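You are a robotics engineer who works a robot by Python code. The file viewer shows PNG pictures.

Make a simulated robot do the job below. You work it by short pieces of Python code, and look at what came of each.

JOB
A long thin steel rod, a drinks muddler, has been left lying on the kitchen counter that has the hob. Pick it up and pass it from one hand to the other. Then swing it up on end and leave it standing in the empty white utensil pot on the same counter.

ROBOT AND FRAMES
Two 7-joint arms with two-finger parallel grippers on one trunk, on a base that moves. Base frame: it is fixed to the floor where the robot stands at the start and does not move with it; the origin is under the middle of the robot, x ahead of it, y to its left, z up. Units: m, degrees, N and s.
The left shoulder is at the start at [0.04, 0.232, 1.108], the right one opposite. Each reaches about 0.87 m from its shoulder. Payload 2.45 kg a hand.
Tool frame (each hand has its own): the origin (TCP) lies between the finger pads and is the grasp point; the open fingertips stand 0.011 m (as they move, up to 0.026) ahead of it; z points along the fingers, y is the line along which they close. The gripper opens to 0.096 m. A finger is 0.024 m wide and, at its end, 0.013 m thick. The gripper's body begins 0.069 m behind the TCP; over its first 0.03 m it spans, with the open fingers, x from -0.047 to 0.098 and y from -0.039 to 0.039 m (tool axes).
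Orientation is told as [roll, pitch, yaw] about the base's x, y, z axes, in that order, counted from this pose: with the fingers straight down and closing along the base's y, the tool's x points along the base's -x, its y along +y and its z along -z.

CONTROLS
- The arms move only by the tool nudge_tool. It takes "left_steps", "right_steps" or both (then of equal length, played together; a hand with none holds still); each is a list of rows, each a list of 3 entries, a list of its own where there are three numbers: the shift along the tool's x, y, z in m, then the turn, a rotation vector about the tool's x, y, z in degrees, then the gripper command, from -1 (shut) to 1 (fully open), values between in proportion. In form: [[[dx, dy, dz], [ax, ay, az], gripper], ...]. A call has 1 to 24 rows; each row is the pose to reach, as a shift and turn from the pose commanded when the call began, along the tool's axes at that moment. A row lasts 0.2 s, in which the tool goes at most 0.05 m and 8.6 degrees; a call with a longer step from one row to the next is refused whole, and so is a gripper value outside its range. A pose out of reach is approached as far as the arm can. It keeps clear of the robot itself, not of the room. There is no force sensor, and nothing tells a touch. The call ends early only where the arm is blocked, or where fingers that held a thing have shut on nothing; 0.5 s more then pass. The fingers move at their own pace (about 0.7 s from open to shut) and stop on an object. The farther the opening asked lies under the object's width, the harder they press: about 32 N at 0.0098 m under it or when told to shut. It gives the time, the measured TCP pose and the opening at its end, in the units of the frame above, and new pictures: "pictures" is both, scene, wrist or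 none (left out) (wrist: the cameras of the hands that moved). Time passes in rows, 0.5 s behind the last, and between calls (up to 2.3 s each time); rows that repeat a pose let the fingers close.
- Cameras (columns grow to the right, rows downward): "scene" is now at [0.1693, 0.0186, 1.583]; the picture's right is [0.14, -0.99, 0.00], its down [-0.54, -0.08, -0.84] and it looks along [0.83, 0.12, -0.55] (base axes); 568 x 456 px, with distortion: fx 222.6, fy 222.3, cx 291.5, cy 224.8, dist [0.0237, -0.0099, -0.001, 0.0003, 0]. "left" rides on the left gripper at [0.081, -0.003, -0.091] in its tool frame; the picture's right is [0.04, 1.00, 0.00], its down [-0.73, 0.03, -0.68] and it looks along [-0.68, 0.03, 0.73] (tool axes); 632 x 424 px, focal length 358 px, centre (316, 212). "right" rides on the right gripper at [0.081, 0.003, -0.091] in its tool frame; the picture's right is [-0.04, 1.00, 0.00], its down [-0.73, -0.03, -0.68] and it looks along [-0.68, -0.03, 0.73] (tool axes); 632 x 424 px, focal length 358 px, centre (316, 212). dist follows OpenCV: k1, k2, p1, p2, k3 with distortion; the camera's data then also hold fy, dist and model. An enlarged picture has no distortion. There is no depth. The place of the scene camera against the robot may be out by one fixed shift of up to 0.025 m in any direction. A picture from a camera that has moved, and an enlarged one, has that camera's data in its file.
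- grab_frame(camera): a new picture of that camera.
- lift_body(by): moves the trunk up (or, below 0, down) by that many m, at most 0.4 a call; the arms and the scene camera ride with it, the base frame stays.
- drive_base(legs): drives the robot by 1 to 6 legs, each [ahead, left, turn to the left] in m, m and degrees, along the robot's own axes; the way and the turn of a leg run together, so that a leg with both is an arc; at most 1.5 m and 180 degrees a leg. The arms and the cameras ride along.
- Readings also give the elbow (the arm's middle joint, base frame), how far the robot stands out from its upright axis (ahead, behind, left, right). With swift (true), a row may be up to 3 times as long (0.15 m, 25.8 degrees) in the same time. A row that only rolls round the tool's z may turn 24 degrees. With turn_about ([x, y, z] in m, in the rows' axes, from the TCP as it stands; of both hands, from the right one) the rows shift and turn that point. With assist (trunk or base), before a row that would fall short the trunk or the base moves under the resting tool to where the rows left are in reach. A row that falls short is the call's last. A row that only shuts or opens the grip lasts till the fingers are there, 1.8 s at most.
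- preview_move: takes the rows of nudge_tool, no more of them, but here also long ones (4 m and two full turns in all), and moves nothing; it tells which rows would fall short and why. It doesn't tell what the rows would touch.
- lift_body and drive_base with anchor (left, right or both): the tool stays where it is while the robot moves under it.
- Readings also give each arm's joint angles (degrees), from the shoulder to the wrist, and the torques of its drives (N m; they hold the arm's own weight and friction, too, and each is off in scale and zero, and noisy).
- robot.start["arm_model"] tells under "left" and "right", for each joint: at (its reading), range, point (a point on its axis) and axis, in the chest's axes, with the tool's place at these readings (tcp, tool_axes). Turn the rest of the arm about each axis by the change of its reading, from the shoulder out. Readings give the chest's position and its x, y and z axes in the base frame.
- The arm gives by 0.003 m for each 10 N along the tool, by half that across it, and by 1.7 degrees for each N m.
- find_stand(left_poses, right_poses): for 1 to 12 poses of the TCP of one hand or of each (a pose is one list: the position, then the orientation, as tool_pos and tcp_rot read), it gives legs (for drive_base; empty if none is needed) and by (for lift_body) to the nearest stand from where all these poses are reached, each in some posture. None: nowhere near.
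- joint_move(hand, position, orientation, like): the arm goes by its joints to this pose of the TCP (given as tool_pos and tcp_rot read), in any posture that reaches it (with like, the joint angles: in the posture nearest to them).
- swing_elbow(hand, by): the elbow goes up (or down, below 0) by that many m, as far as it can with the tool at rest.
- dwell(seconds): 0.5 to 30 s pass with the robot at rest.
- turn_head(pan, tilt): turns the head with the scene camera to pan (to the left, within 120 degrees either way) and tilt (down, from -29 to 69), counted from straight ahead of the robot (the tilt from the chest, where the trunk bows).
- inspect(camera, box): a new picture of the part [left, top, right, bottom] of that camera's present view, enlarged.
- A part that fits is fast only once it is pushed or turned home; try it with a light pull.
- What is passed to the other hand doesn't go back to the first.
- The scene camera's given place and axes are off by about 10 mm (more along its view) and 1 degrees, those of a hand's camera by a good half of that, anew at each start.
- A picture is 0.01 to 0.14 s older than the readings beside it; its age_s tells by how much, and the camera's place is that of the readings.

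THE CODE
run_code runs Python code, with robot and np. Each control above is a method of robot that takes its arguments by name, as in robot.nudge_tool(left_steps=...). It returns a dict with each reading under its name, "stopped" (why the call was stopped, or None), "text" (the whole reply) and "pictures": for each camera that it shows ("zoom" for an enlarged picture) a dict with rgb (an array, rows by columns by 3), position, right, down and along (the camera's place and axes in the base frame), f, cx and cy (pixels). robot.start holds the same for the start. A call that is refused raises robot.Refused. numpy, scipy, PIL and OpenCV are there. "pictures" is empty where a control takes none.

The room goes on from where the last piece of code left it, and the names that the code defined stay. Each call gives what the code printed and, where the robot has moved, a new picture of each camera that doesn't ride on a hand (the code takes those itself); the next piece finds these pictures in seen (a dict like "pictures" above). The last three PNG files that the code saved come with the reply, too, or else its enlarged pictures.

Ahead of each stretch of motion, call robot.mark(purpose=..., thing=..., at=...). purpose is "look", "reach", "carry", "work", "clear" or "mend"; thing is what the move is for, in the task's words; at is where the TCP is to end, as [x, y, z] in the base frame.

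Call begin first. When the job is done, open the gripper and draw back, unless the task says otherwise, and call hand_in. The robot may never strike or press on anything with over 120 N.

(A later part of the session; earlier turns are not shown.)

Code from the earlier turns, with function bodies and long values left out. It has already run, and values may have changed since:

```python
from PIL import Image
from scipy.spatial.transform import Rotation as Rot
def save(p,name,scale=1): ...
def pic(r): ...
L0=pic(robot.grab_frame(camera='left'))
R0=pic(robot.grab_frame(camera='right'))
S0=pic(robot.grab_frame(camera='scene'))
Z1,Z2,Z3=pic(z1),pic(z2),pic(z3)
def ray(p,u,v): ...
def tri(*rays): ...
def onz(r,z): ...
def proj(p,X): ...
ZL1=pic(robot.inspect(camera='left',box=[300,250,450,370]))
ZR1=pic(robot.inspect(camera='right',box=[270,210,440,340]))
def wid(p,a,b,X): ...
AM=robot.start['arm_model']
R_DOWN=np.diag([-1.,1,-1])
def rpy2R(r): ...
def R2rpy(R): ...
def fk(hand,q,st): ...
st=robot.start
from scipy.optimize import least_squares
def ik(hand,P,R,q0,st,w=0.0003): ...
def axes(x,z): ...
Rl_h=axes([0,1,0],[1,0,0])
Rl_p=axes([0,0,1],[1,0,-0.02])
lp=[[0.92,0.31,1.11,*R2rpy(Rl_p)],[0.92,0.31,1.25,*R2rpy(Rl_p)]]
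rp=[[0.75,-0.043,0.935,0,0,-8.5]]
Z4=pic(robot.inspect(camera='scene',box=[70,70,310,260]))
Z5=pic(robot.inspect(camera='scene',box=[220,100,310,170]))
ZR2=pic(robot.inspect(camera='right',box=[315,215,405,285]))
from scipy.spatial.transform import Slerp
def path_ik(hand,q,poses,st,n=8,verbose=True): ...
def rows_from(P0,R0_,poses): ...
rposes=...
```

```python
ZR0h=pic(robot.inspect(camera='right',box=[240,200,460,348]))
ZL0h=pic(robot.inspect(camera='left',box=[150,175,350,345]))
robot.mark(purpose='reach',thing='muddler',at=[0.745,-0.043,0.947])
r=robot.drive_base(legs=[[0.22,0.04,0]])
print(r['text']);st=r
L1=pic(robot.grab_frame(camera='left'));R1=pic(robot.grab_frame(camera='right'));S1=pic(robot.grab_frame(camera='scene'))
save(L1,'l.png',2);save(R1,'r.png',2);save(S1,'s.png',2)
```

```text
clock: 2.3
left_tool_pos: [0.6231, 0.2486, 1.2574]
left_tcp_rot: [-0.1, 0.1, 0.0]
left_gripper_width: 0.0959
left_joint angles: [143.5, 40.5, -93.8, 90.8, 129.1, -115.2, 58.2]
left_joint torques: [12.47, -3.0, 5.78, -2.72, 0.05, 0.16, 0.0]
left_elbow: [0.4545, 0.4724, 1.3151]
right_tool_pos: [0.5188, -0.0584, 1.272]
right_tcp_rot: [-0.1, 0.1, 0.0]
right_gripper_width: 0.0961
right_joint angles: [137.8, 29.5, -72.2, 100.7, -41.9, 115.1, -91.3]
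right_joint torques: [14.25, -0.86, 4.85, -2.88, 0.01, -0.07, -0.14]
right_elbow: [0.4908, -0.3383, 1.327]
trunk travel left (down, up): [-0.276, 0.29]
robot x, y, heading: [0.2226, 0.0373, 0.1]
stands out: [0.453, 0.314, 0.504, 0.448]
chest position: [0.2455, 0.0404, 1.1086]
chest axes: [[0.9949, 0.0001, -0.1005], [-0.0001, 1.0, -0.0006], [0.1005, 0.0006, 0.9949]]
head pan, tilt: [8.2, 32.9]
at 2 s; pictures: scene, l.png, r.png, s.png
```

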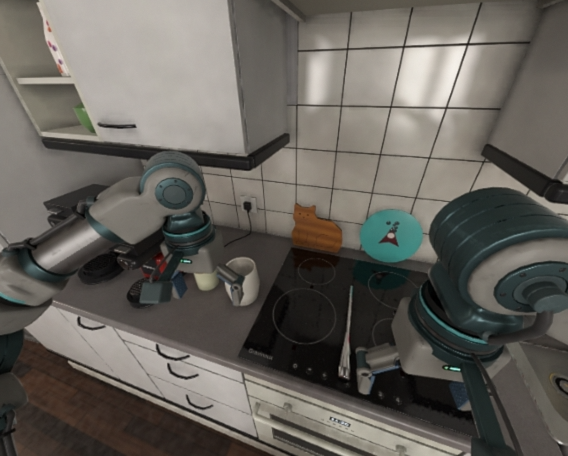

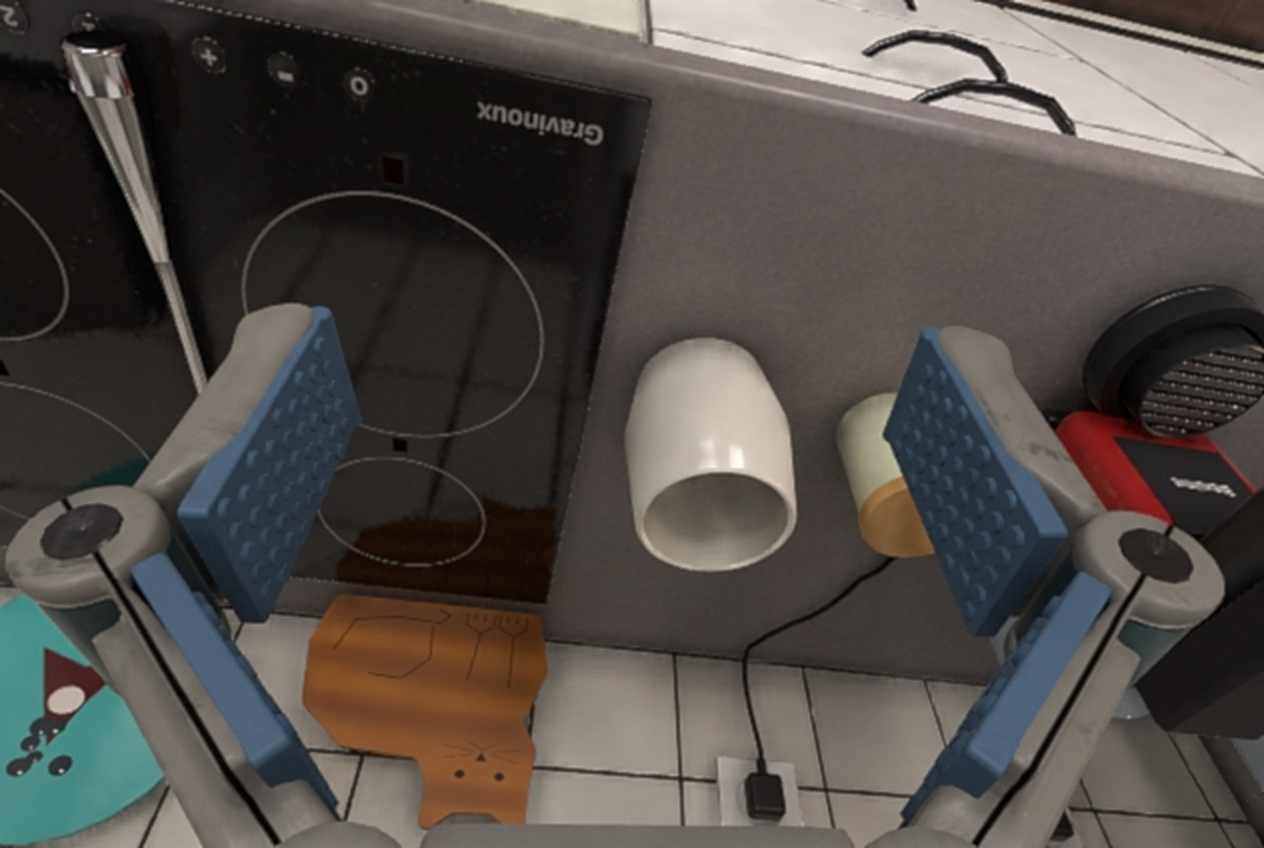

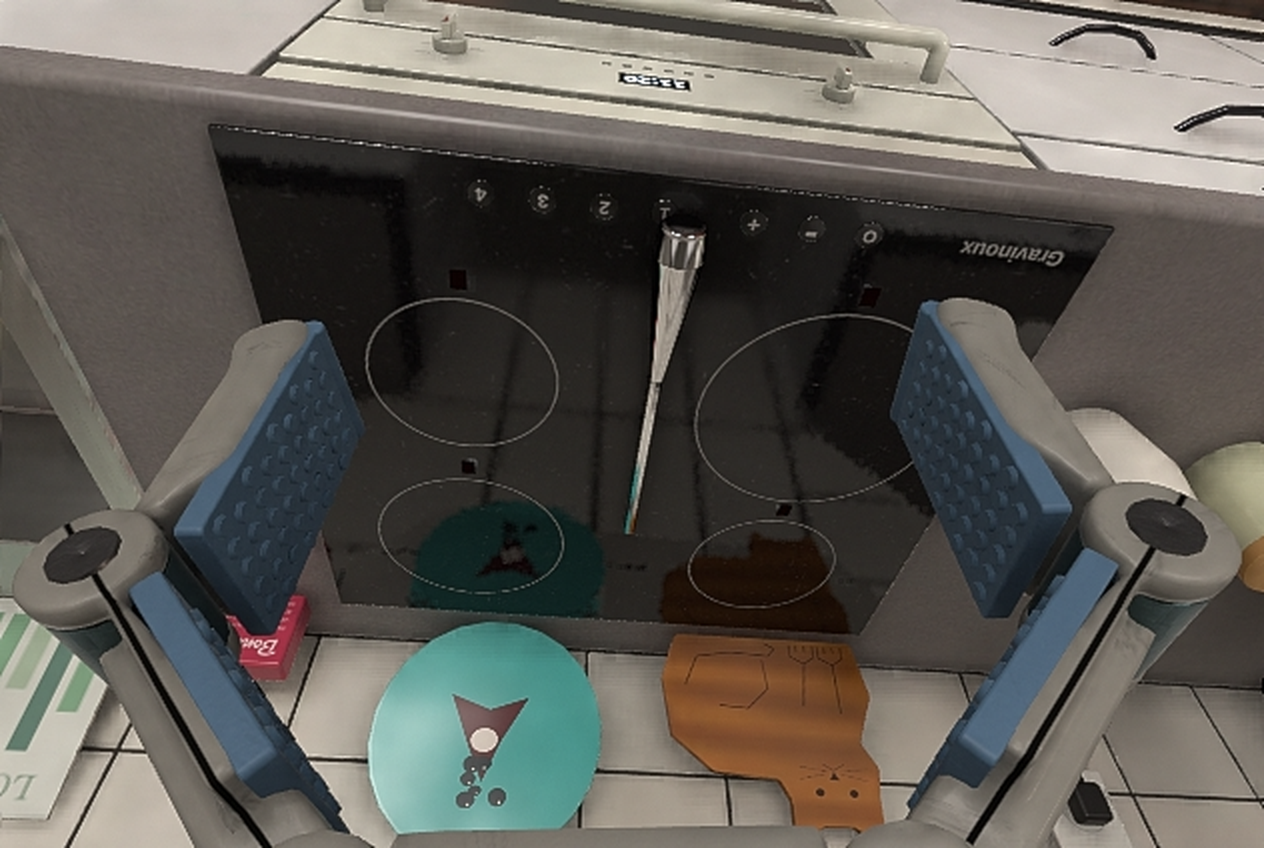

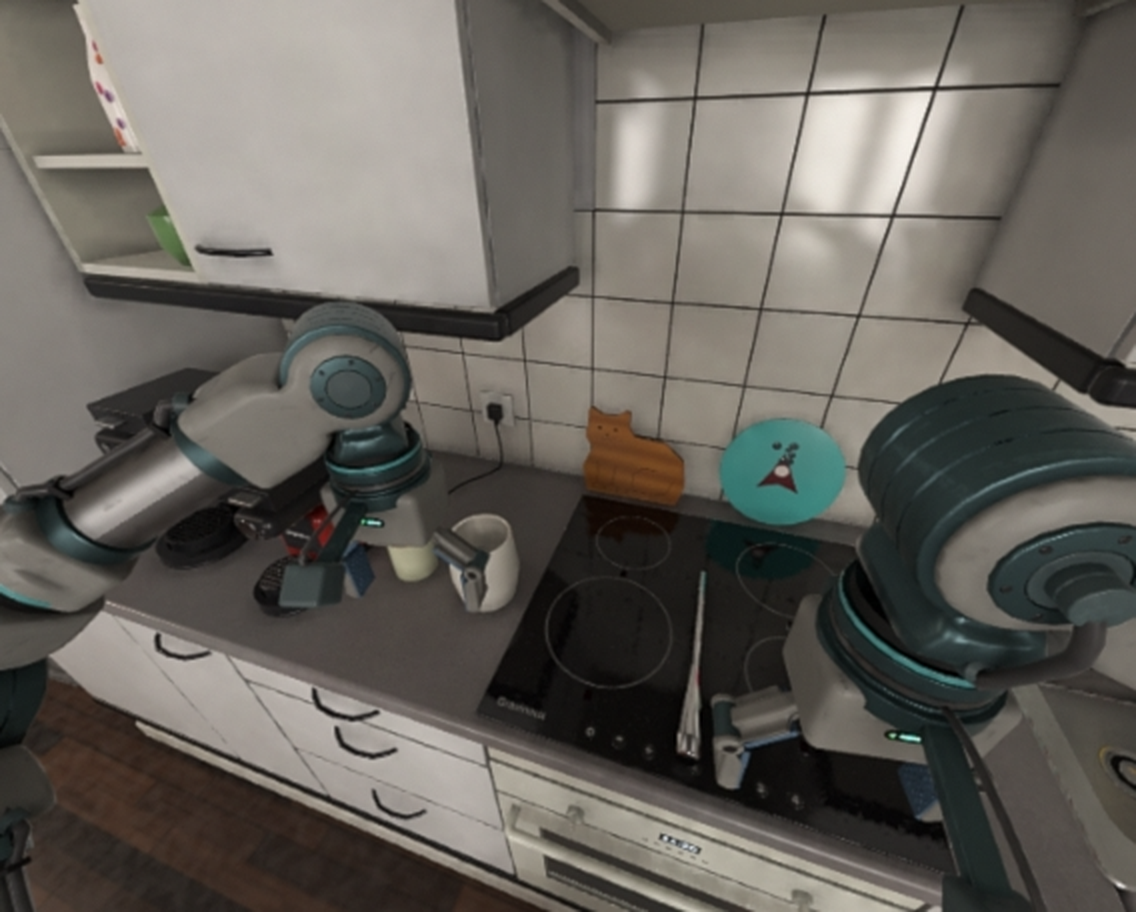

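```python
ZR3=pic(robot.inspect(camera='right',box=[215,85,465,275]))
ZL3=pic(robot.inspect(camera='left',box=[0,0,220,148]))
ZL4=pic(robot.inspect(camera='left',box=[270,160,450,295]))
F={'fl':[(L0,490/2,435/2),(R0,868/2,497/2),(L1,393/2,170/2),(R1,870/2,297/2)],
'bl':[(L0,476/2,599/2),(R0,797/2,633/2),(L1,400/2,444/2),(R1,784/2,509/2)],
'fr':[(L0,55,200),(R0,549/2,487/2),(R1,458/2,279/2)],
'o':[(L0,235,195),(R0,433,231.5),(L1,359/2,85/2),(R1,869/2,235/2)],
'corner':[(L0,681/2,394/2),(L1,651/2,99/2),(R1,1113/2,227/2)],
'tip':[(L0,335/2,613/2),(ZR1,250.5,377),(R1,629/2,533/2)],
'neck':[(ZR1,297.5,222),(L1,163/2,262/2),(R1,654/2,381/2)]}
for k,v in F.items(): print(k,tri(*[ray(*a) for a in v]))
print('cupb',tri(ray(S0,517/2,294/2),ray(S1,500/2,340/2)),tri(ray(S0,576/2,260/2),ray(S1,578/2,283/2)))
print('cupbR',tri(ray(S0,938/2,327/2),ray(S1,1098/2,402/2)))
```

```text
fl (array([0.73  , 0.1062, 0.9192]), [0.0042, 0.004, 0.0012, 0.0017])
bl (array([0.9656, 0.069 , 0.9191]), [0.0062, 0.0047, 0.0012, 0.0031])
fr (array([ 0.7018, -0.1878,  0.9214]), [0.0044, 0.0038, 0.0014])
o (array([0.6808, 0.0958, 0.9208]), [0.0041, 0.0028, 0.0013, 0.0025])
corner (array([0.6819, 0.2601, 0.9199]), [0.0022, 0.0019, 0.0024])
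tip (array([ 0.9831, -0.0783,  0.9285]), [0.0063, 0.0044, 0.0023])
neck (array([ 0.7928, -0.0507,  0.9309]), [0.0005, 0.0018, 0.0013])
cupb (array([0.9132, 0.238 , 1.3934]), [0.0005, 0.0005]) (array([1.2716, 0.1948, 1.3839]), [0.0004, 0.0004])
cupbR (array([ 0.8529, -0.3819,  1.3822]), [0.0008, 0.0008])
at 2 s; pictures: 036_zoom.png, 037_zoom.png, 038_zoom.png
```

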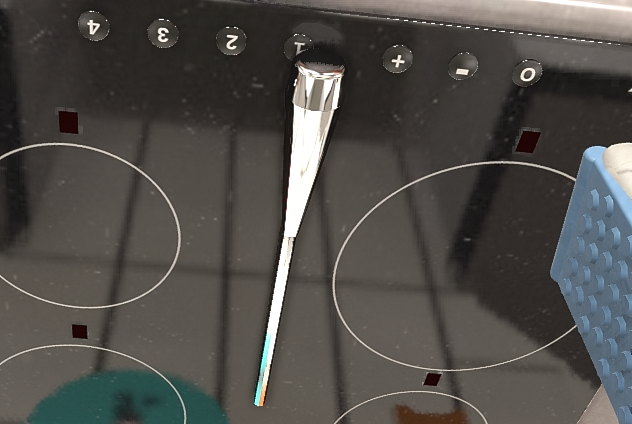

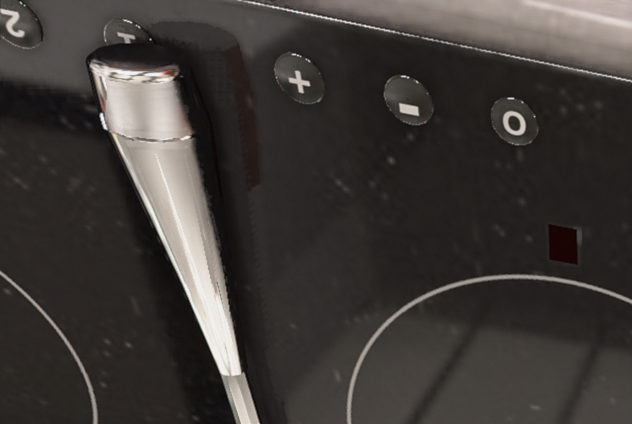

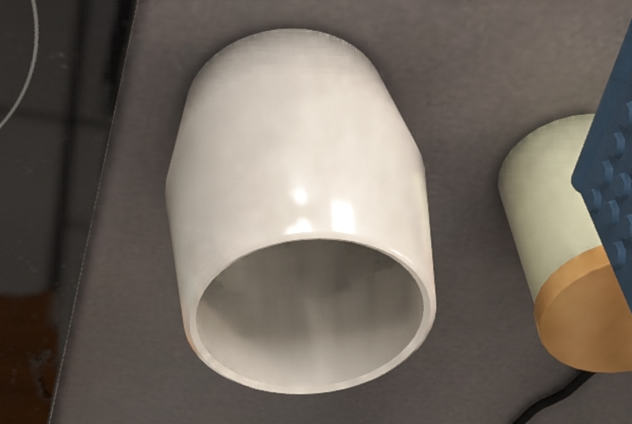

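```python
for p in (L0,L1,ZL1,ZL3,ZL4,ZL0h): p['cam']='l'
for p in (R0,R1,ZR1,ZR2,ZR3,ZR0h): p['cam']='r'
for p in (S0,S1,Z1,Z2,Z3,Z4,Z5): p['cam']='s'
for p in (L0,ZL1,ZL0h,R0,ZR1,ZR2,ZR0h,S0,Z1,Z2,Z3,Z4,Z5): p['ep']=0
for p in (L1,ZL3,ZL4,R1,ZR3,S1): p['ep']=1
F={'fl':[(L0,490/2,435/2),(ZR1,572,127),(ZL3,564,245),(ZR3,528,141),(Z2,38,296)],
'bl':[(L0,476/2,599/2),(ZR1,458,348),(L1,400/2,444/2),(ZR3,432,379),(Z2,123,80),(S1,623/2,573/2)],
'fr':[(L0,55,200),(ZR1,54,111),(ZR3,69,122),(Z2,499,380)],
'br':[(ZR1,43,302),(ZR3,80,331),(Z2,499,173)],
'o':[(L0,235,195),(ZR1,571,69),(ZL3,514,123),(ZR3,527,73),(Z2,42,356),(S1,590/2,732/2)],
'+':[(ZR1,427,58),(ZL3,299,81),(ZR3,398,60),(Z2,165,387),(S1,649/2,751/2)],
'corner':[(L0,681/2,394/2),(L1,651/2,99/2),(R1,1113/2,227/2),(S1,477/2,712/2),(Z1,120,284)],
'tip':[(L0,335/2,613/2),(ZR1,250.5,376),(ZR3,259.5,404),(Z2,305.5,75),(S1,703/2,573/2)],
'neck':[(ZR1,297.5,220),(ZL3,232,373),(ZR3,290,235),(Z2,275,240)],
'head':[(ZR1,343,74),(ZL3,133,57),(ZR3,321,60),(Z2,246,385)],
'rim':[(ZL1,281,334),(Z3,306,160),(ZL4,312,314)],
'eye1':[(L1,459/2,774/2),(R1,820/2,793/2)],'eye2':[(L1,499/2,777/2),(R1,854/2,794/2)],'dot':[(L1,66/2,700/2),(R1,484/2,740/2),(R0,546/2,816/2),(Z1,427,76),(S1,782/2,472/2)]}
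CAL={c:np.zeros(6) for c in 'lrs'};EP={}
def corr(p,cal=None,ep=None):
    cal=CAL if cal is None else cal; ep=EP if ep is None else ep
    e=cal[p['cam']]+ep.get((p['cam'],p.get('ep')),0)
    M=np.c_[p['right'],p['down'],p['along']];M2=M@Rot.from_rotvec(e[3:]).as_matrix()
    q={k:v for k,v in p.items()};q['position']=p['position']+M@e[:3];q['right'],q['down'],q['along']=M2.T
    return q
def BA(F,flat=('fl','bl','fr','br','o','+','corner'),extra=None):
    global CAL,EP,PT
    keys=list(F);X0=np.array([tri(*[ray(*a) for a in F[k]])[0] for k in keys])
    eps=sorted({(a[0]['cam'],a[0]['ep']) for k in keys for a in F[k]})
    def un(x):
        cal={c:x[6*i:6*i+6] for i,c in enumerate('lrs')};ep={e:x[18+6*i:24+6*i] for i,e in enumerate(eps)}
        return cal,ep,x[18+6*len(eps):].reshape(-1,3)
    def f(x):
        cal,ep,X=un(x);res=[];cache={}
        for k,Xk in zip(keys,X):
            for p,u,v in F[k]:
                if id(p) not in cache: cache[id(p)]=corr(p,cal,ep)
                s=max(0.5,p['f']/1000)*(3 if k in('rim','head','neck','tip') else 1)
                res+=list((proj(cache[id(p)],Xk)-[u,v])/s)
        for c in 'lr': res+=list(cal[c]/np.r_[[.004]*3,[.007]*3])
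        res+=list(cal['s']/np.r_[[.015]*3,[.012]*3])
        for e in eps: res+=list(ep[e]/np.r_[[.0008]*3,[.0012]*3])
        zs=np.array([X[keys.index(k)][2] for k in flat]);res+=list((zs-zs.mean())/.0005)
        if extra: res+=list(extra(cal))
        return np.array(res)
    s=least_squares(f,np.r_[np.zeros(18+6*len(eps)),X0.ravel()],loss='soft_l1',x_scale=0.005)
    CAL,EP,X=un(s.x);PT=dict(zip(keys,X))
    print('rms',np.sqrt(np.mean(s.fun**2)));
    for c in CAL: print(c,CAL[c][:3],np.degrees(CAL[c][3:]))
    for k in PT: print(k,PT[k])
BA(F)
ax=PT['tip']-PT['head'];Lr=np.linalg.norm(ax);ax/=Lr;print(Lr,ax,np.degrees(np.arctan2(ax[1],ax[0])),np.linalg.norm(PT['neck']-PT['head']))
def along_rod(p,a,b):
    q=corr(p);o,d=ray(q,(a[0]+b[0])/2,(a[1]+b[1])/2);X,_=tri((o,d),(PT['head'],ax))
    ds=[]
    for c in (a,b):
        o,d=ray(q,*c);n=np.cross(d,ax);n/=np.linalg.norm(n);ds.append((o-PT['head'])@n)
    return round((X-PT['head'])@ax,4),round(abs(ds[0]-ds[1]),4)
for a,b in [((296,66),(346,69)),((293,98),(339,103)),((285,234),(295,236)),((254,402),(265,404))]: print(along_rod(ZR3,a,b))
for a,b in [((87,65),(182,62)),((106,128),(195,130)),((220,373),(244,372))]: print(along_rod(ZL3,a,b))
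for h,p in (('left',L1),('right',R1)):
    P=np.array(st[h+'_tool_pos']);R=rpy2R(st[h+'_tcp_rot'])
    print(h,[2*proj(p,P+R@[x,y,0.011]) for x in(-.011,.011) for y in (-.048,.048)])
    print(h,[2*proj(corr(p),P+R@[x,y,0.011]) for x in(-.011,.011) for y in (-.048,.048)])
```

```text
rms 0.45037972015287175
l [ 0.0003 -0.0009  0.0005] [0.0874 0.3417 0.02  ]
r [-0.0007  0.0018 -0.0001] [-0.1641  0.3722 -0.0597]
s [-0.0078  0.0097 -0.0081] [ 0.1528 -0.168  -0.0157]
fl [0.7303 0.1098 0.9207]
bl [0.965  0.0737 0.9209]
fr [ 0.7051 -0.1844  0.9208]
br [ 0.8956 -0.2134  0.9209]
o [0.6814 0.0995 0.9213]
+ [0.6697 0.0206 0.9211]
corner [0.6813 0.263  0.9206]
tip [ 0.9844 -0.0735  0.9282]
neck [ 0.7909 -0.0457  0.9348]
head [ 0.6588 -0.0265  0.9408]
rim [0.8906 0.3159 1.0548]
eye1 [1.2389 0.1167 1.0756]
eye2 [1.2448 0.1532 1.0753]
dot [ 1.1796 -0.2318  1.0397]
0.3292239569703948 [ 0.989  -0.1428 -0.0381] -8.218303961914701 0.13356133667823375
(np.float64(0.0041), np.float64(0.0286))
(np.float64(0.0259), np.float64(0.0274))
(np.float64(0.1336), np.float64(0.007))
(np.float64(0.3274), np.float64(0.0096))
(np.float64(0.0018), np.float64(0.0289))
(np.float64(0.0249), np.float64(0.0276))
(np.float64(0.1321), np.float64(0.0091))
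left [array([373.0631, 407.6274]), array([877.1092, 422.9849]), array([346.3333, 309.1909]), array([912.0581, 328.5321])]
left [array([368.0176, 412.1547]), array([873.7741, 427.4778]), array([341.0588, 313.6175]), array([908.8199, 333.3695])]
right [array([373.8029, 423.8338]), array([879.8347, 408.9674]), array([337.2777, 329.0876]), array([905.7074, 310.4729])]
right [array([373.3643, 413.3095]), array([879.7209, 398.7023]), array([337.1884, 317.1569]), array([906.2442, 299.2787])]
at 2 s; pictures: none, as the robot has not moved
```

```python
from scipy.interpolate import BSpline
def pose(h,s=None):
    s=st if s is None else s
    return np.array(s[h+'_tool_pos'],float),rpy2R(s[h+'_tcp_rot'])
def ease(n,a=0.3):
    t=np.linspace(0,1,2001);v=np.minimum(1,np.minimum(t/a,(1-t)/a));v=np.sin(v*np.pi/2)+0.05
    s=np.cumsum(v);s=(s-s[0])/(s[-1]-s[0]);return np.interp(np.arange(1,n+1)/n,t,s)
def bez(ctrl,ss):
    from math import comb
    c=np.array(ctrl,float);k=len(c)-1;u=np.linspace(0,1,501)
    B=np.array([comb(k,i)*u**i*(1-u)**(k-i) for i in range(k+1)]).T@c
    l=np.r_[0,np.cumsum(np.linalg.norm(np.diff(B,axis=0),axis=1))]
    if l[-1]<1e-9: return np.repeat(c[:1],len(ss),0)
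    return np.array([np.interp(np.array(ss)*l[-1],l,B[:,j]) for j in range(3)]).T
def slerp(Ra,Rb,ss): return Slerp([0,1],Rot.from_matrix([Ra,Rb]))(np.clip(ss,0,1)).as_matrix()
def gw(w): return float(np.clip(w/0.096*2-1,-1,1))
def steps(rows):
    a=np.array([[0,0,0]]+[r[0] for r in rows]);R=Rot.from_rotvec(np.radians([[0,0,0]]+[r[1] for r in rows]))
    return np.linalg.norm(np.diff(a,axis=0),axis=1).max().round(4),np.degrees((R[:-1].inv()*R[1:]).magnitude()).max().round(2)
def show(r):
    for k in ('stopped','clock','left_tool_pos','left_tcp_rot','left_gripper_width','left_joint angles','left_joint torques','left_elbow','right_tool_pos','right_tcp_rot','right_gripper_width','right_joint angles','right_joint torques','right_elbow','chest position'): print(k,r.get(k))
EPN=[1]
def tag(p,c): p['cam']=c;p['ep']=EPN[0];return p
def grab(c): return tag(pic(robot.grab_frame(camera=c)),c[0])
def zoom(c,box): return tag(pic(robot.inspect(camera=c,box=box)),c[0])
G=PT['head']+0.093*ax;Rg=rpy2R([0,0,-8.2])
P0,Ra=pose('right');pre=np.array([G[0],G[1],1.0])
ss=ease(11);Ps=bez([P0,[G[0]-0.03,G[1],1.17],[G[0],G[1],1.09],pre],ss)
rows=rows_from(P0,Ra,zip(Ps,slerp(Ra,Rg,ss),[gw(0.096+(0.05-0.096)*s) for s in ss]))
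print(G,steps(rows));pv=robot.preview_move(right_steps=rows)['text'];print(pv)
if pv.startswith('every'):
    robot.mark(purpose='reach',thing='muddler',at=[float(G[0]),float(G[1]),0.95])
    st=robot.nudge_tool(right_steps=rows);show(st);EPN[0]+=1
    R2=grab('right');save(R2,'r.png',2)
    ZL5=zoom('left',[0,0,260,220]);save(ZL5,'l.png',2)
```

```text
[ 0.7508 -0.0397  0.9372] (np.float64(0.0436), np.float64(0.94))
every row is in reach
stopped None
clock 5.7
left_tool_pos [0.6236, 0.2487, 1.2572]
left_tcp_rot [-0.1, 0.1, 0.0]
left_gripper_width 0.0959
left_joint angles [143.6, 40.5, -93.8, 90.8, 129.2, -115.3, 58.3]
left_joint torques [12.33, -3.55, 5.8, -2.95, 0.1, 0.06, 0.02]
left_elbow [0.4511, 0.4712, 1.3138]
right_tool_pos [0.7488, -0.0407, 0.9996]
right_tcp_rot [0.0, 0.0, -7.9]
right_gripper_width 0.0507
right_joint angles [119.1, 23.8, -106.4, 89.1, -68.5, 84.1, -110.9]
right_joint torques [21.8, 0.52, 7.64, -1.31, 0.13, 0.08, -0.16]
right_elbow [0.5641, -0.3029, 1.2278]
chest position [0.2485, 0.0407, 1.1074]
at 6 s; pictures: scene, r.png, l.png
```

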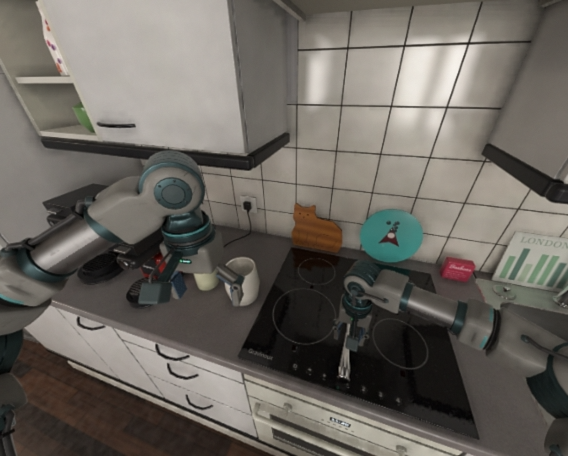

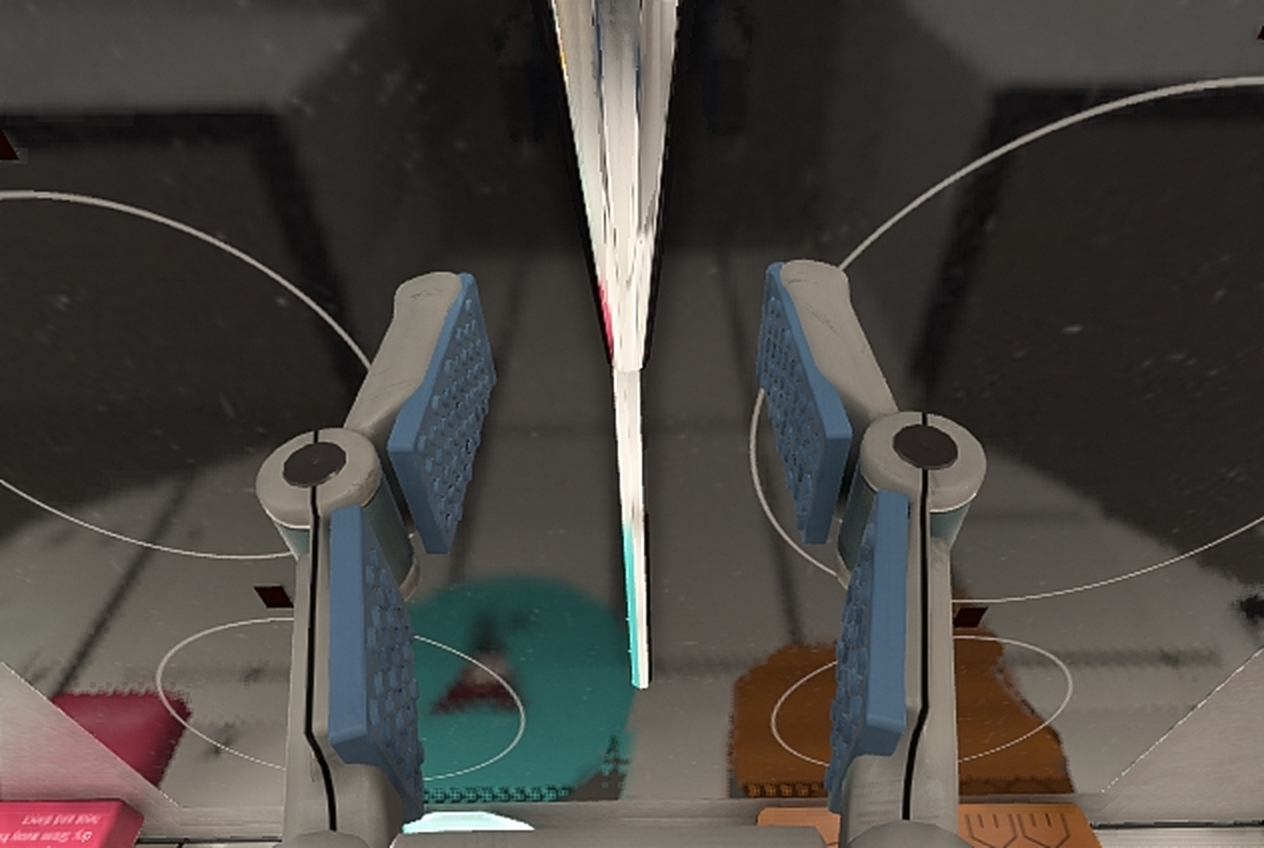

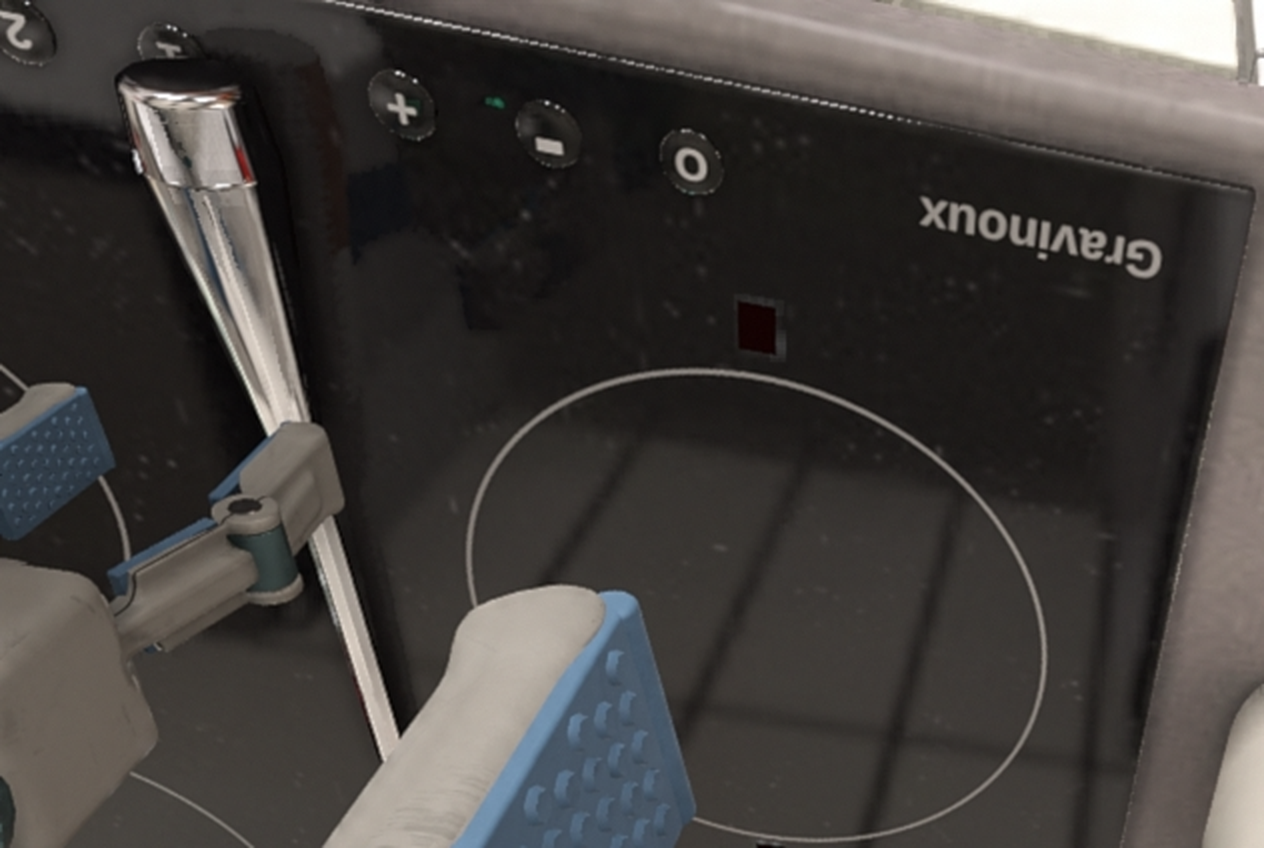

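```python
print([ (k,2*proj(corr(R2),PT[k])) for k in ('br','bl','tip','neck','fr')])
F['br'].append((R2,273/2,597/2));F['tip'].append((R2,641/2,684/2));F['neck'].append((R2,627.5/2,362/2));F['bl'].append((R2,969/2,616.5/2))
BA(F)
P,R=pose('right')
for q,z in (((615,0),0.934),((627.5,362),0.932),((641,684),0.926)):
    X=onz(ray(corr(R2),q[0]/2,q[1]/2),z);print(X,R.T@(X-P))
# fingertip corners seen by left camera and right camera
print(R.T@(tri(ray(corr(ZL5),88/2,389/2),ray(corr(R2),471/2,276/2))[0]-P),tri(ray(corr(ZL5),88/2,389/2),ray(corr(R2),471/2,276/2)))
print(R.T@(tri(ray(corr(ZL5),115/2,463/2),ray(corr(R2),496/2,380/2))[0]-P))
ax=PT['tip']-PT['head'];ax/=np.linalg.norm(ax)
for a,b in [((553,2),(678,2)),((584,200),(660,200)),((613,365),(642,365)),((622,520),(645,520))]: print(along_rod(R2,np.array(a)/2,np.array(b)/2))
```

```text
[('br', array([272.3997, 596.9988])), ('bl', array([968.7261, 617.6411])), ('tip', array([641.533 , 685.4722])), ('neck', array([626.1923, 364.2602])), ('fr', array([-31.3636, 122.6359]))]
rms 0.4363483475990215
l [ 0.0005 -0.0009  0.0006] [0.1041 0.3527 0.0232]
r [-0.0008  0.0019 -0.0001] [-0.1428  0.3985 -0.0526]
s [-0.008   0.0095 -0.0081] [ 0.1253 -0.1751 -0.0189]
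fl [0.7302 0.11   0.9205]
bl [0.9648 0.0739 0.9207]
fr [ 0.7051 -0.1843  0.9206]
br [ 0.8957 -0.2132  0.9207]
o [0.6813 0.0998 0.9211]
+ [0.6697 0.0208 0.9209]
corner [0.6812 0.2633 0.9204]
tip [ 0.9847 -0.0735  0.9275]
neck [ 0.7906 -0.0454  0.9346]
head [ 0.6588 -0.0263  0.9405]
rim [0.8906 0.3162 1.0546]
eye1 [1.2389 0.117  1.0753]
eye2 [1.2447 0.1535 1.075 ]
dot [ 1.1796 -0.2315  1.0393]
[ 0.7039 -0.0321  0.934 ] [0.0457 0.0023 0.0656]
[ 0.7924 -0.0456  0.932 ] [-0.0439  0.0011  0.0676]
[ 0.9872 -0.0741  0.926 ] [-0.2408 -0.0003  0.0736]
[ 0.0132 -0.0251  0.0229] (array([ 0.7323, -0.0637,  0.9767]), [0.0012, 0.0012])
[-0.0078 -0.0232  0.0191]
(np.float64(0.0448), np.float64(0.0233))
(np.float64(0.0847), np.float64(0.0172))
(np.float64(0.1336), np.float64(0.008))
(np.float64(0.2034), np.float64(0.0079))
at 6 s; pictures: none, as the robot has not moved
```

```python
G=PT['head']+0.093*ax
P0,Ra=pose('right');Pg=np.array([G[0],G[1],0.9498])
ss=ease(4);poses=[(P0+(Pg-P0)*s,R,gw(0.05)) for s,R in zip(ss,slerp(Ra,Rg,ss))]+[(Pg,Rg,-1)]
rows=rows_from(P0,Ra,poses);print(steps(rows))
st=robot.nudge_tool(right_steps=rows);show(st);EPN[0]+=1
R3=grab('right');save(R3,'r.png',2)
ZL6=zoom('left',[0,0,260,220]);save(ZL6,'l.png',2)
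st_grasp=st
```

```text
(np.float64(0.0157), np.float64(0.09))
stopped None
clock 7.7
left_tool_pos [0.624, 0.2491, 1.2579]
left_tcp_rot [-0.1, 0.1, 0.0]
left_gripper_width 0.0959
left_joint angles [143.6, 40.5, -93.7, 90.8, 129.2, -115.3, 58.3]
left_joint torques [12.47, -3.23, 6.12, -3.01, 0.06, 0.04, 0.02]
left_elbow [0.4511, 0.4712, 1.3138]
right_tool_pos [0.7524, -0.0382, 0.9506]
right_tcp_rot [-0.1, 0.0, -8.5]
right_gripper_width 0.0228
right_joint angles [114.7, 23.5, -108.1, 89.9, -72.4, 80.2, -109.5]
right_joint torques [21.9, -0.66, 8.19, -0.91, 0.0, 0.01, -0.12]
right_elbow [0.5741, -0.3016, 1.2061]
chest position [0.2486, 0.0406, 1.1074]
at 8 s; pictures: scene, r.png, l.png
```

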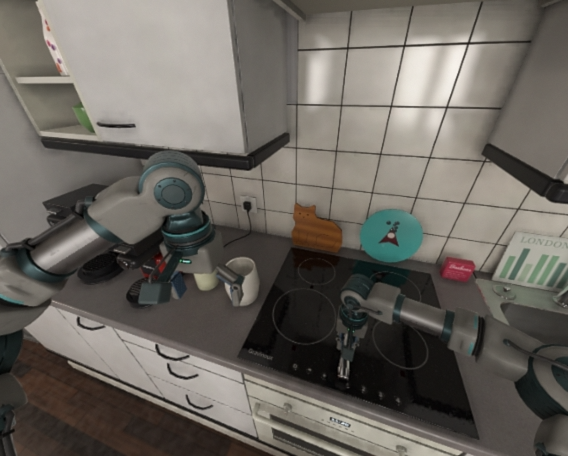

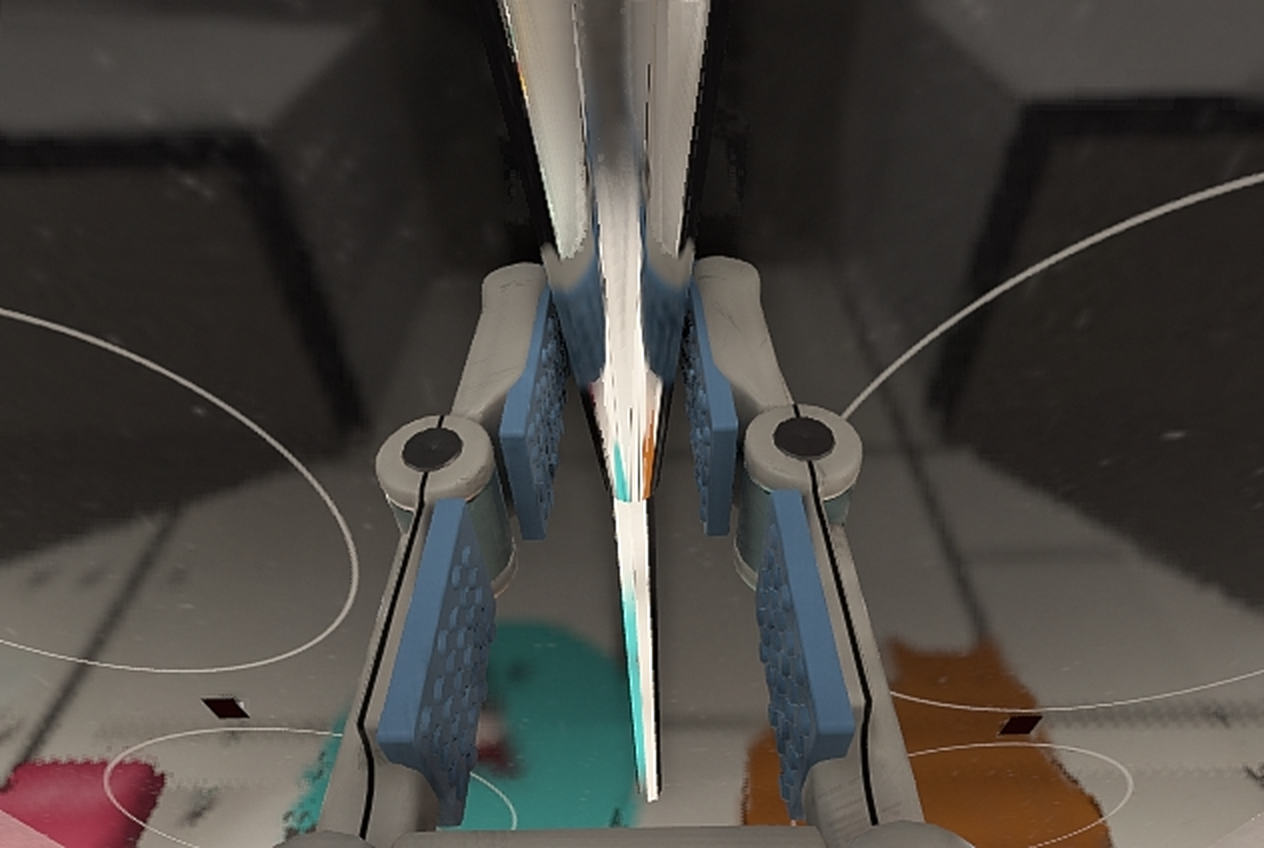

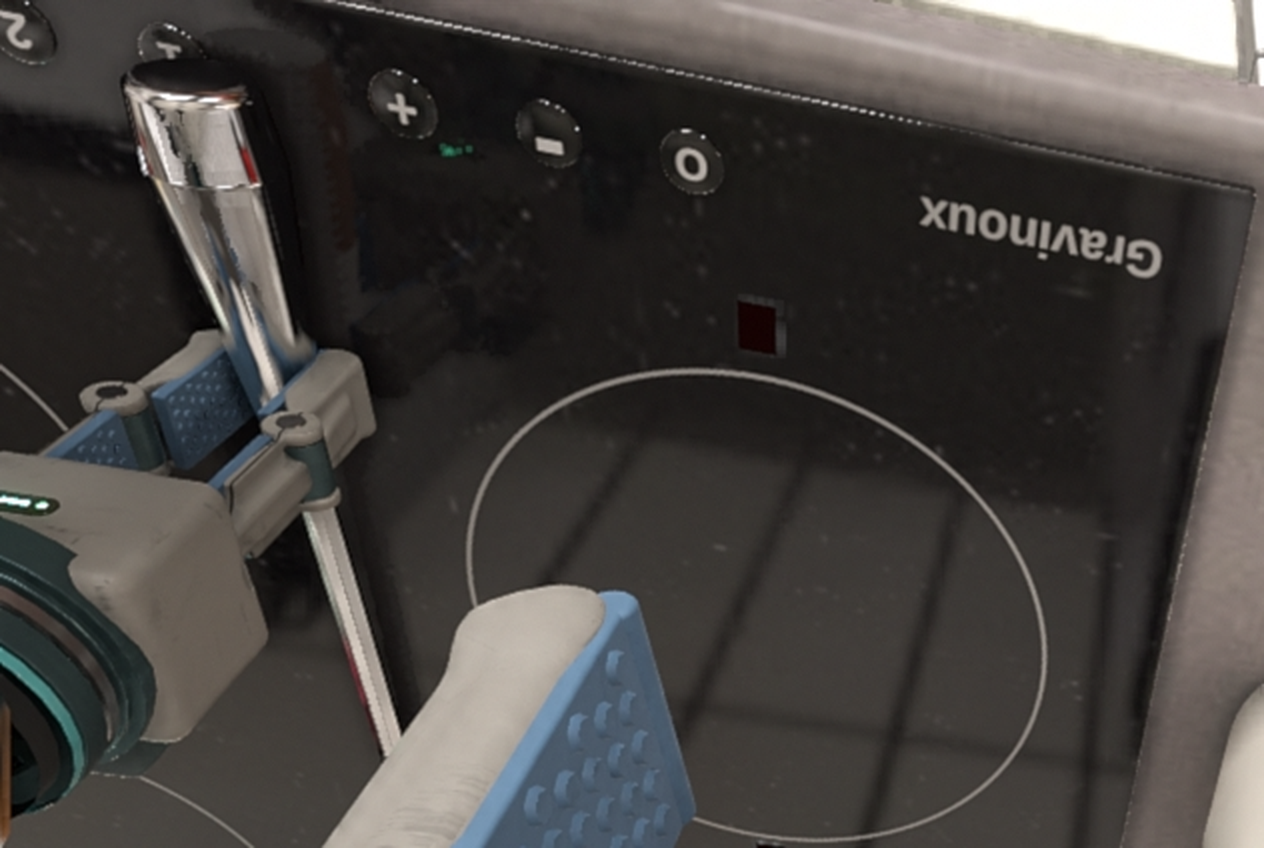

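```python
B=np.array([0.2226,0.0404,0])
H=B+[0.50,-0.03,1.13];yawH=42
robot.mark(purpose='carry',thing='muddler',at=H.tolist())
P0,Ra=pose('right')
rows=[[[0,0,-d],[0,0,0],-1] for d in (0.007,0.025,0.05)]
st=robot.nudge_tool(right_steps=rows);show(st);EPN[0]+=1
R4=grab('right');save(R4,'r.png',2)
ZL7=zoom('left',[0,0,260,220]);save(ZL7,'l.png',2)
st_lift=st
```

```text
stopped None
clock 9.0
left_tool_pos [0.6243, 0.2489, 1.2581]
left_tcp_rot [-0.1, 0.1, 0.0]
left_gripper_width 0.0959
left_joint angles [143.5, 40.5, -93.8, 91.0, 129.2, -115.2, 58.3]
left_joint torques [12.03, -2.71, 5.89, -2.71, 0.03, 0.13, 0.09]
left_elbow [0.453, 0.4722, 1.3153]
right_tool_pos [0.7517, -0.0405, 1.0008]
right_tcp_rot [-0.1, 0.0, -8.5]
right_gripper_width 0.0228
right_joint angles [118.7, 23.3, -106.1, 87.9, -68.7, 84.6, -110.9]
right_joint torques [21.82, -0.39, 7.8, -1.81, 0.15, 0.0, -0.2]
right_elbow [0.5668, -0.3018, 1.2292]
chest position [0.2473, 0.04, 1.1084]
at 9 s; pictures: scene, r.png, l.png
```

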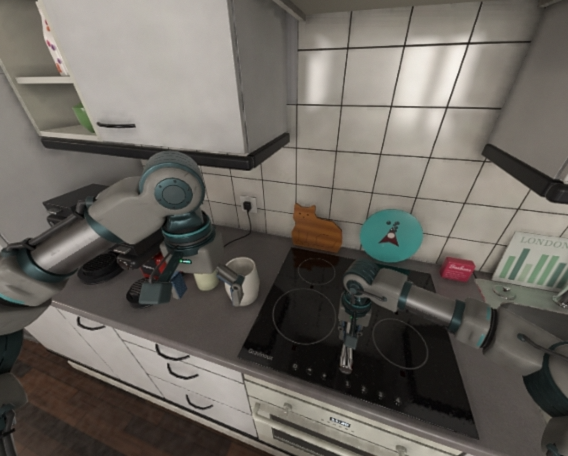

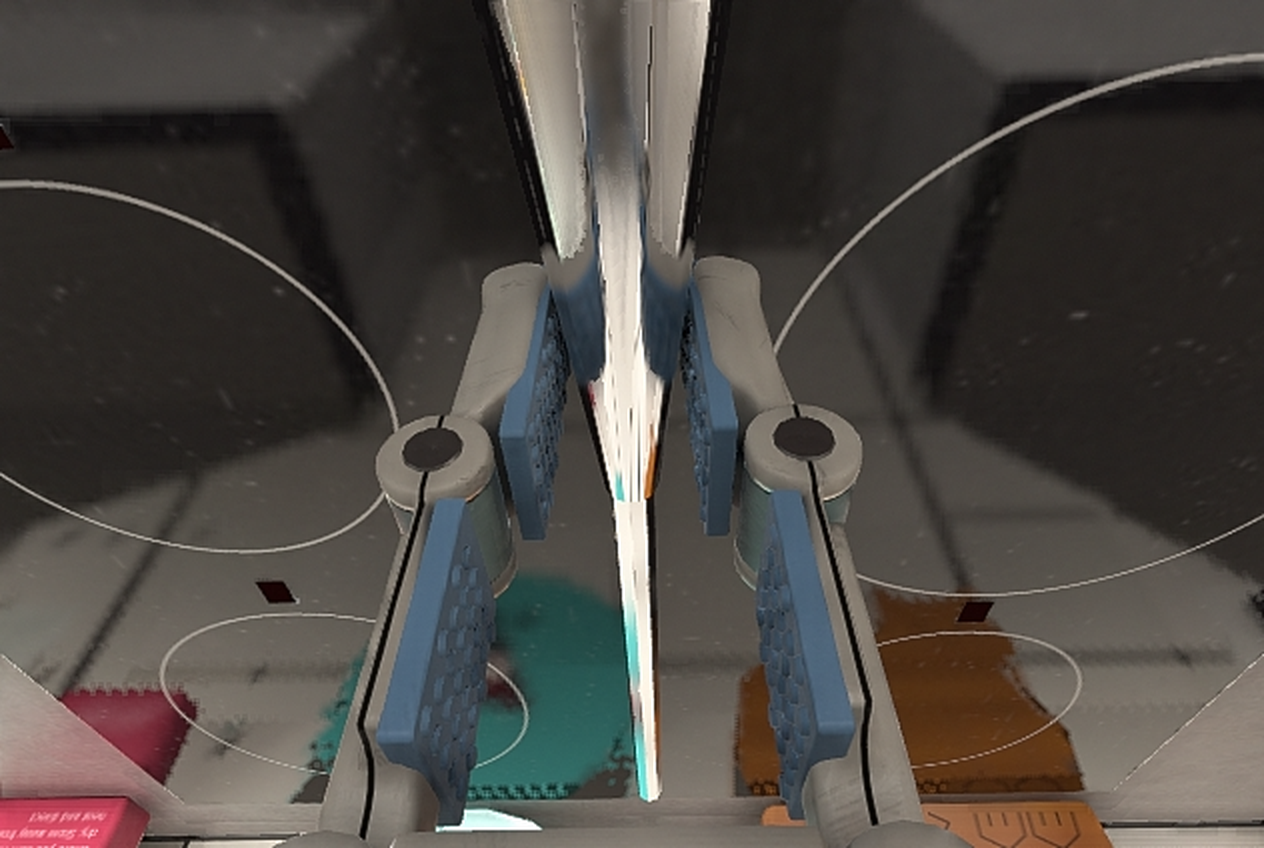

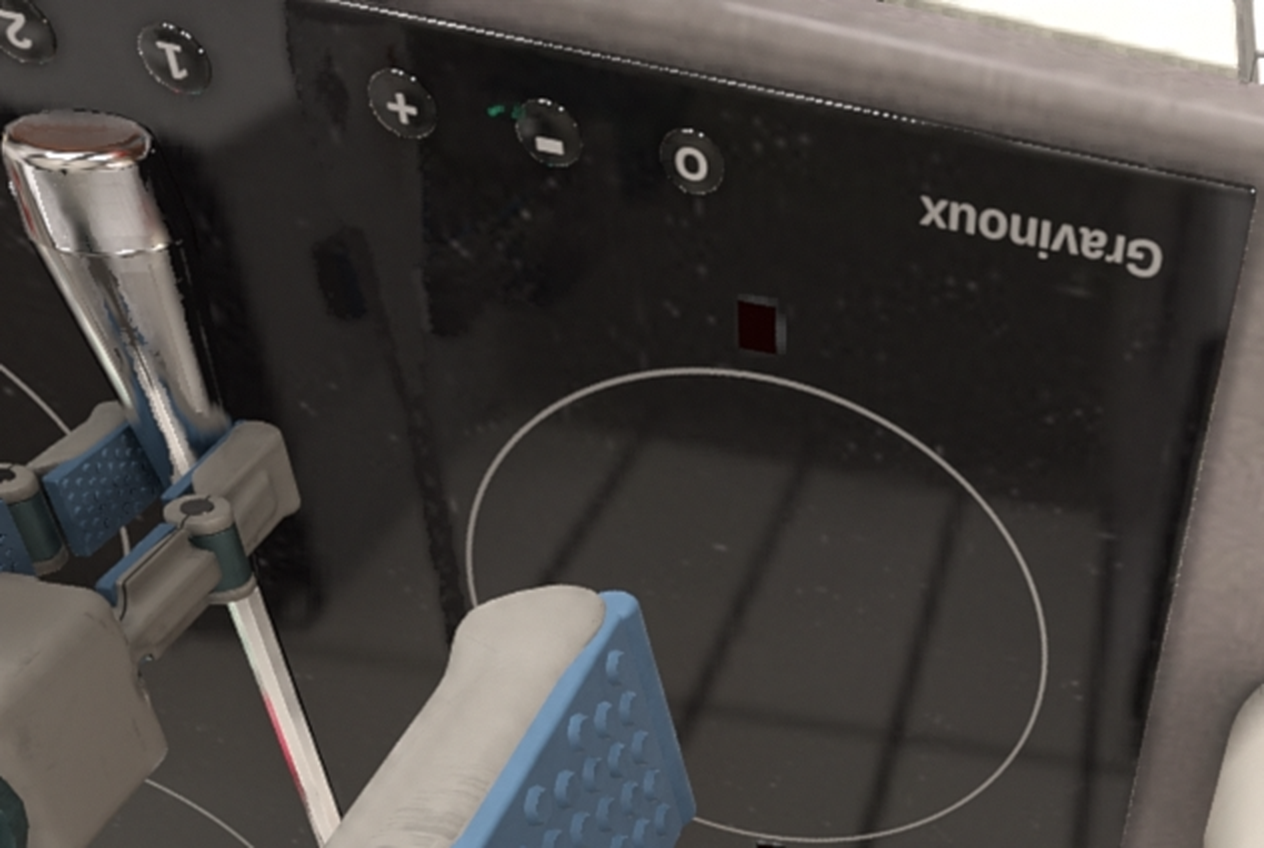

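```python
from PIL import ImageDraw
def circ(c,r,n=120):
    t=np.linspace(0,2*np.pi,n);return np.c_[c[0]+r*np.cos(t),c[1]+r*np.sin(t),np.full(n,c[2])]
inner={'ZL4':(ZL4,[(196,322),(320,239),(424,305),(303,385),(230,266),(400,267),(225,365),(395,354)]),
'ZL1':(ZL1,[(183,340),(280,287),(379,328),(283,381)]),
'Z3':(Z3,[(233,170),(312,122),(380,150),(300,197)])}
def f(x):
    res=[]
    for p,qs in inner.values():
        q=corr(p)
        for u in qs: res.append(np.linalg.norm(onz(ray(q,*u),x[2])[:2]-x[:2])-x[3])
    return res
s=least_squares(f,[.9,.316,1.05,.045]);print(s.x,np.abs(s.fun).max())
rim=s.x
bot=[(ZL4,[(290,29),(230,44),(350,45),(200,72)]),(ZL1,[(258,53),(200,66),(315,65)]),(Z3,[(322,366),(280,359),(370,352)])]
for p,qs in bot:
    print([ (onz(ray(corr(p),*u),0.917)[:2]-rim[:2]).round(4) for u in qs],[round(float(np.linalg.norm(onz(ray(corr(p),*u),0.917)[:2]-rim[:2])),4) for u in qs])
ims=[]
for p in (ZL4,ZL1,Z3):
    im=Image.fromarray(p['rgb']).resize((p['rgb'].shape[1]*2,p['rgb'].shape[0]*2),Image.LANCZOS);d=ImageDraw.Draw(im);q=corr(p)
    for z,r_,col in ((rim[2],rim[3],'red'),(0.917,0.046,'blue'),(0.985,0.059,'green')):
        d.line([tuple(2*proj(q,X)) for X in circ([rim[0],rim[1],z],r_)],fill=col)
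    ims.append(im.crop((250,0,950,848)))
W=Image.new('RGB',(2100,848))
for i,im in enumerate(ims): W.paste(im,(700*i,0))
W.save('pot.png')
```

```text
[0.8919 0.3152 1.0556 0.0455] 0.004327141232337316
[array([-0.043 , -0.0019]), array([-0.0331, -0.0293]), array([-0.035 ,  0.0275]), array([-0.0158, -0.0424])] [0.043, 0.0442, 0.0445, 0.0453]
[array([-0.0423, -0.0024]), array([-0.03  , -0.0324]), array([-0.0333,  0.0298])] [0.0424, 0.0442, 0.0447]
[array([-0.0421, -0.0094]), array([-0.0395,  0.0208]), array([-0.0239, -0.0377])] [0.0432, 0.0447, 0.0446]
at 9 s; pictures: none, as the robot has not moved
```

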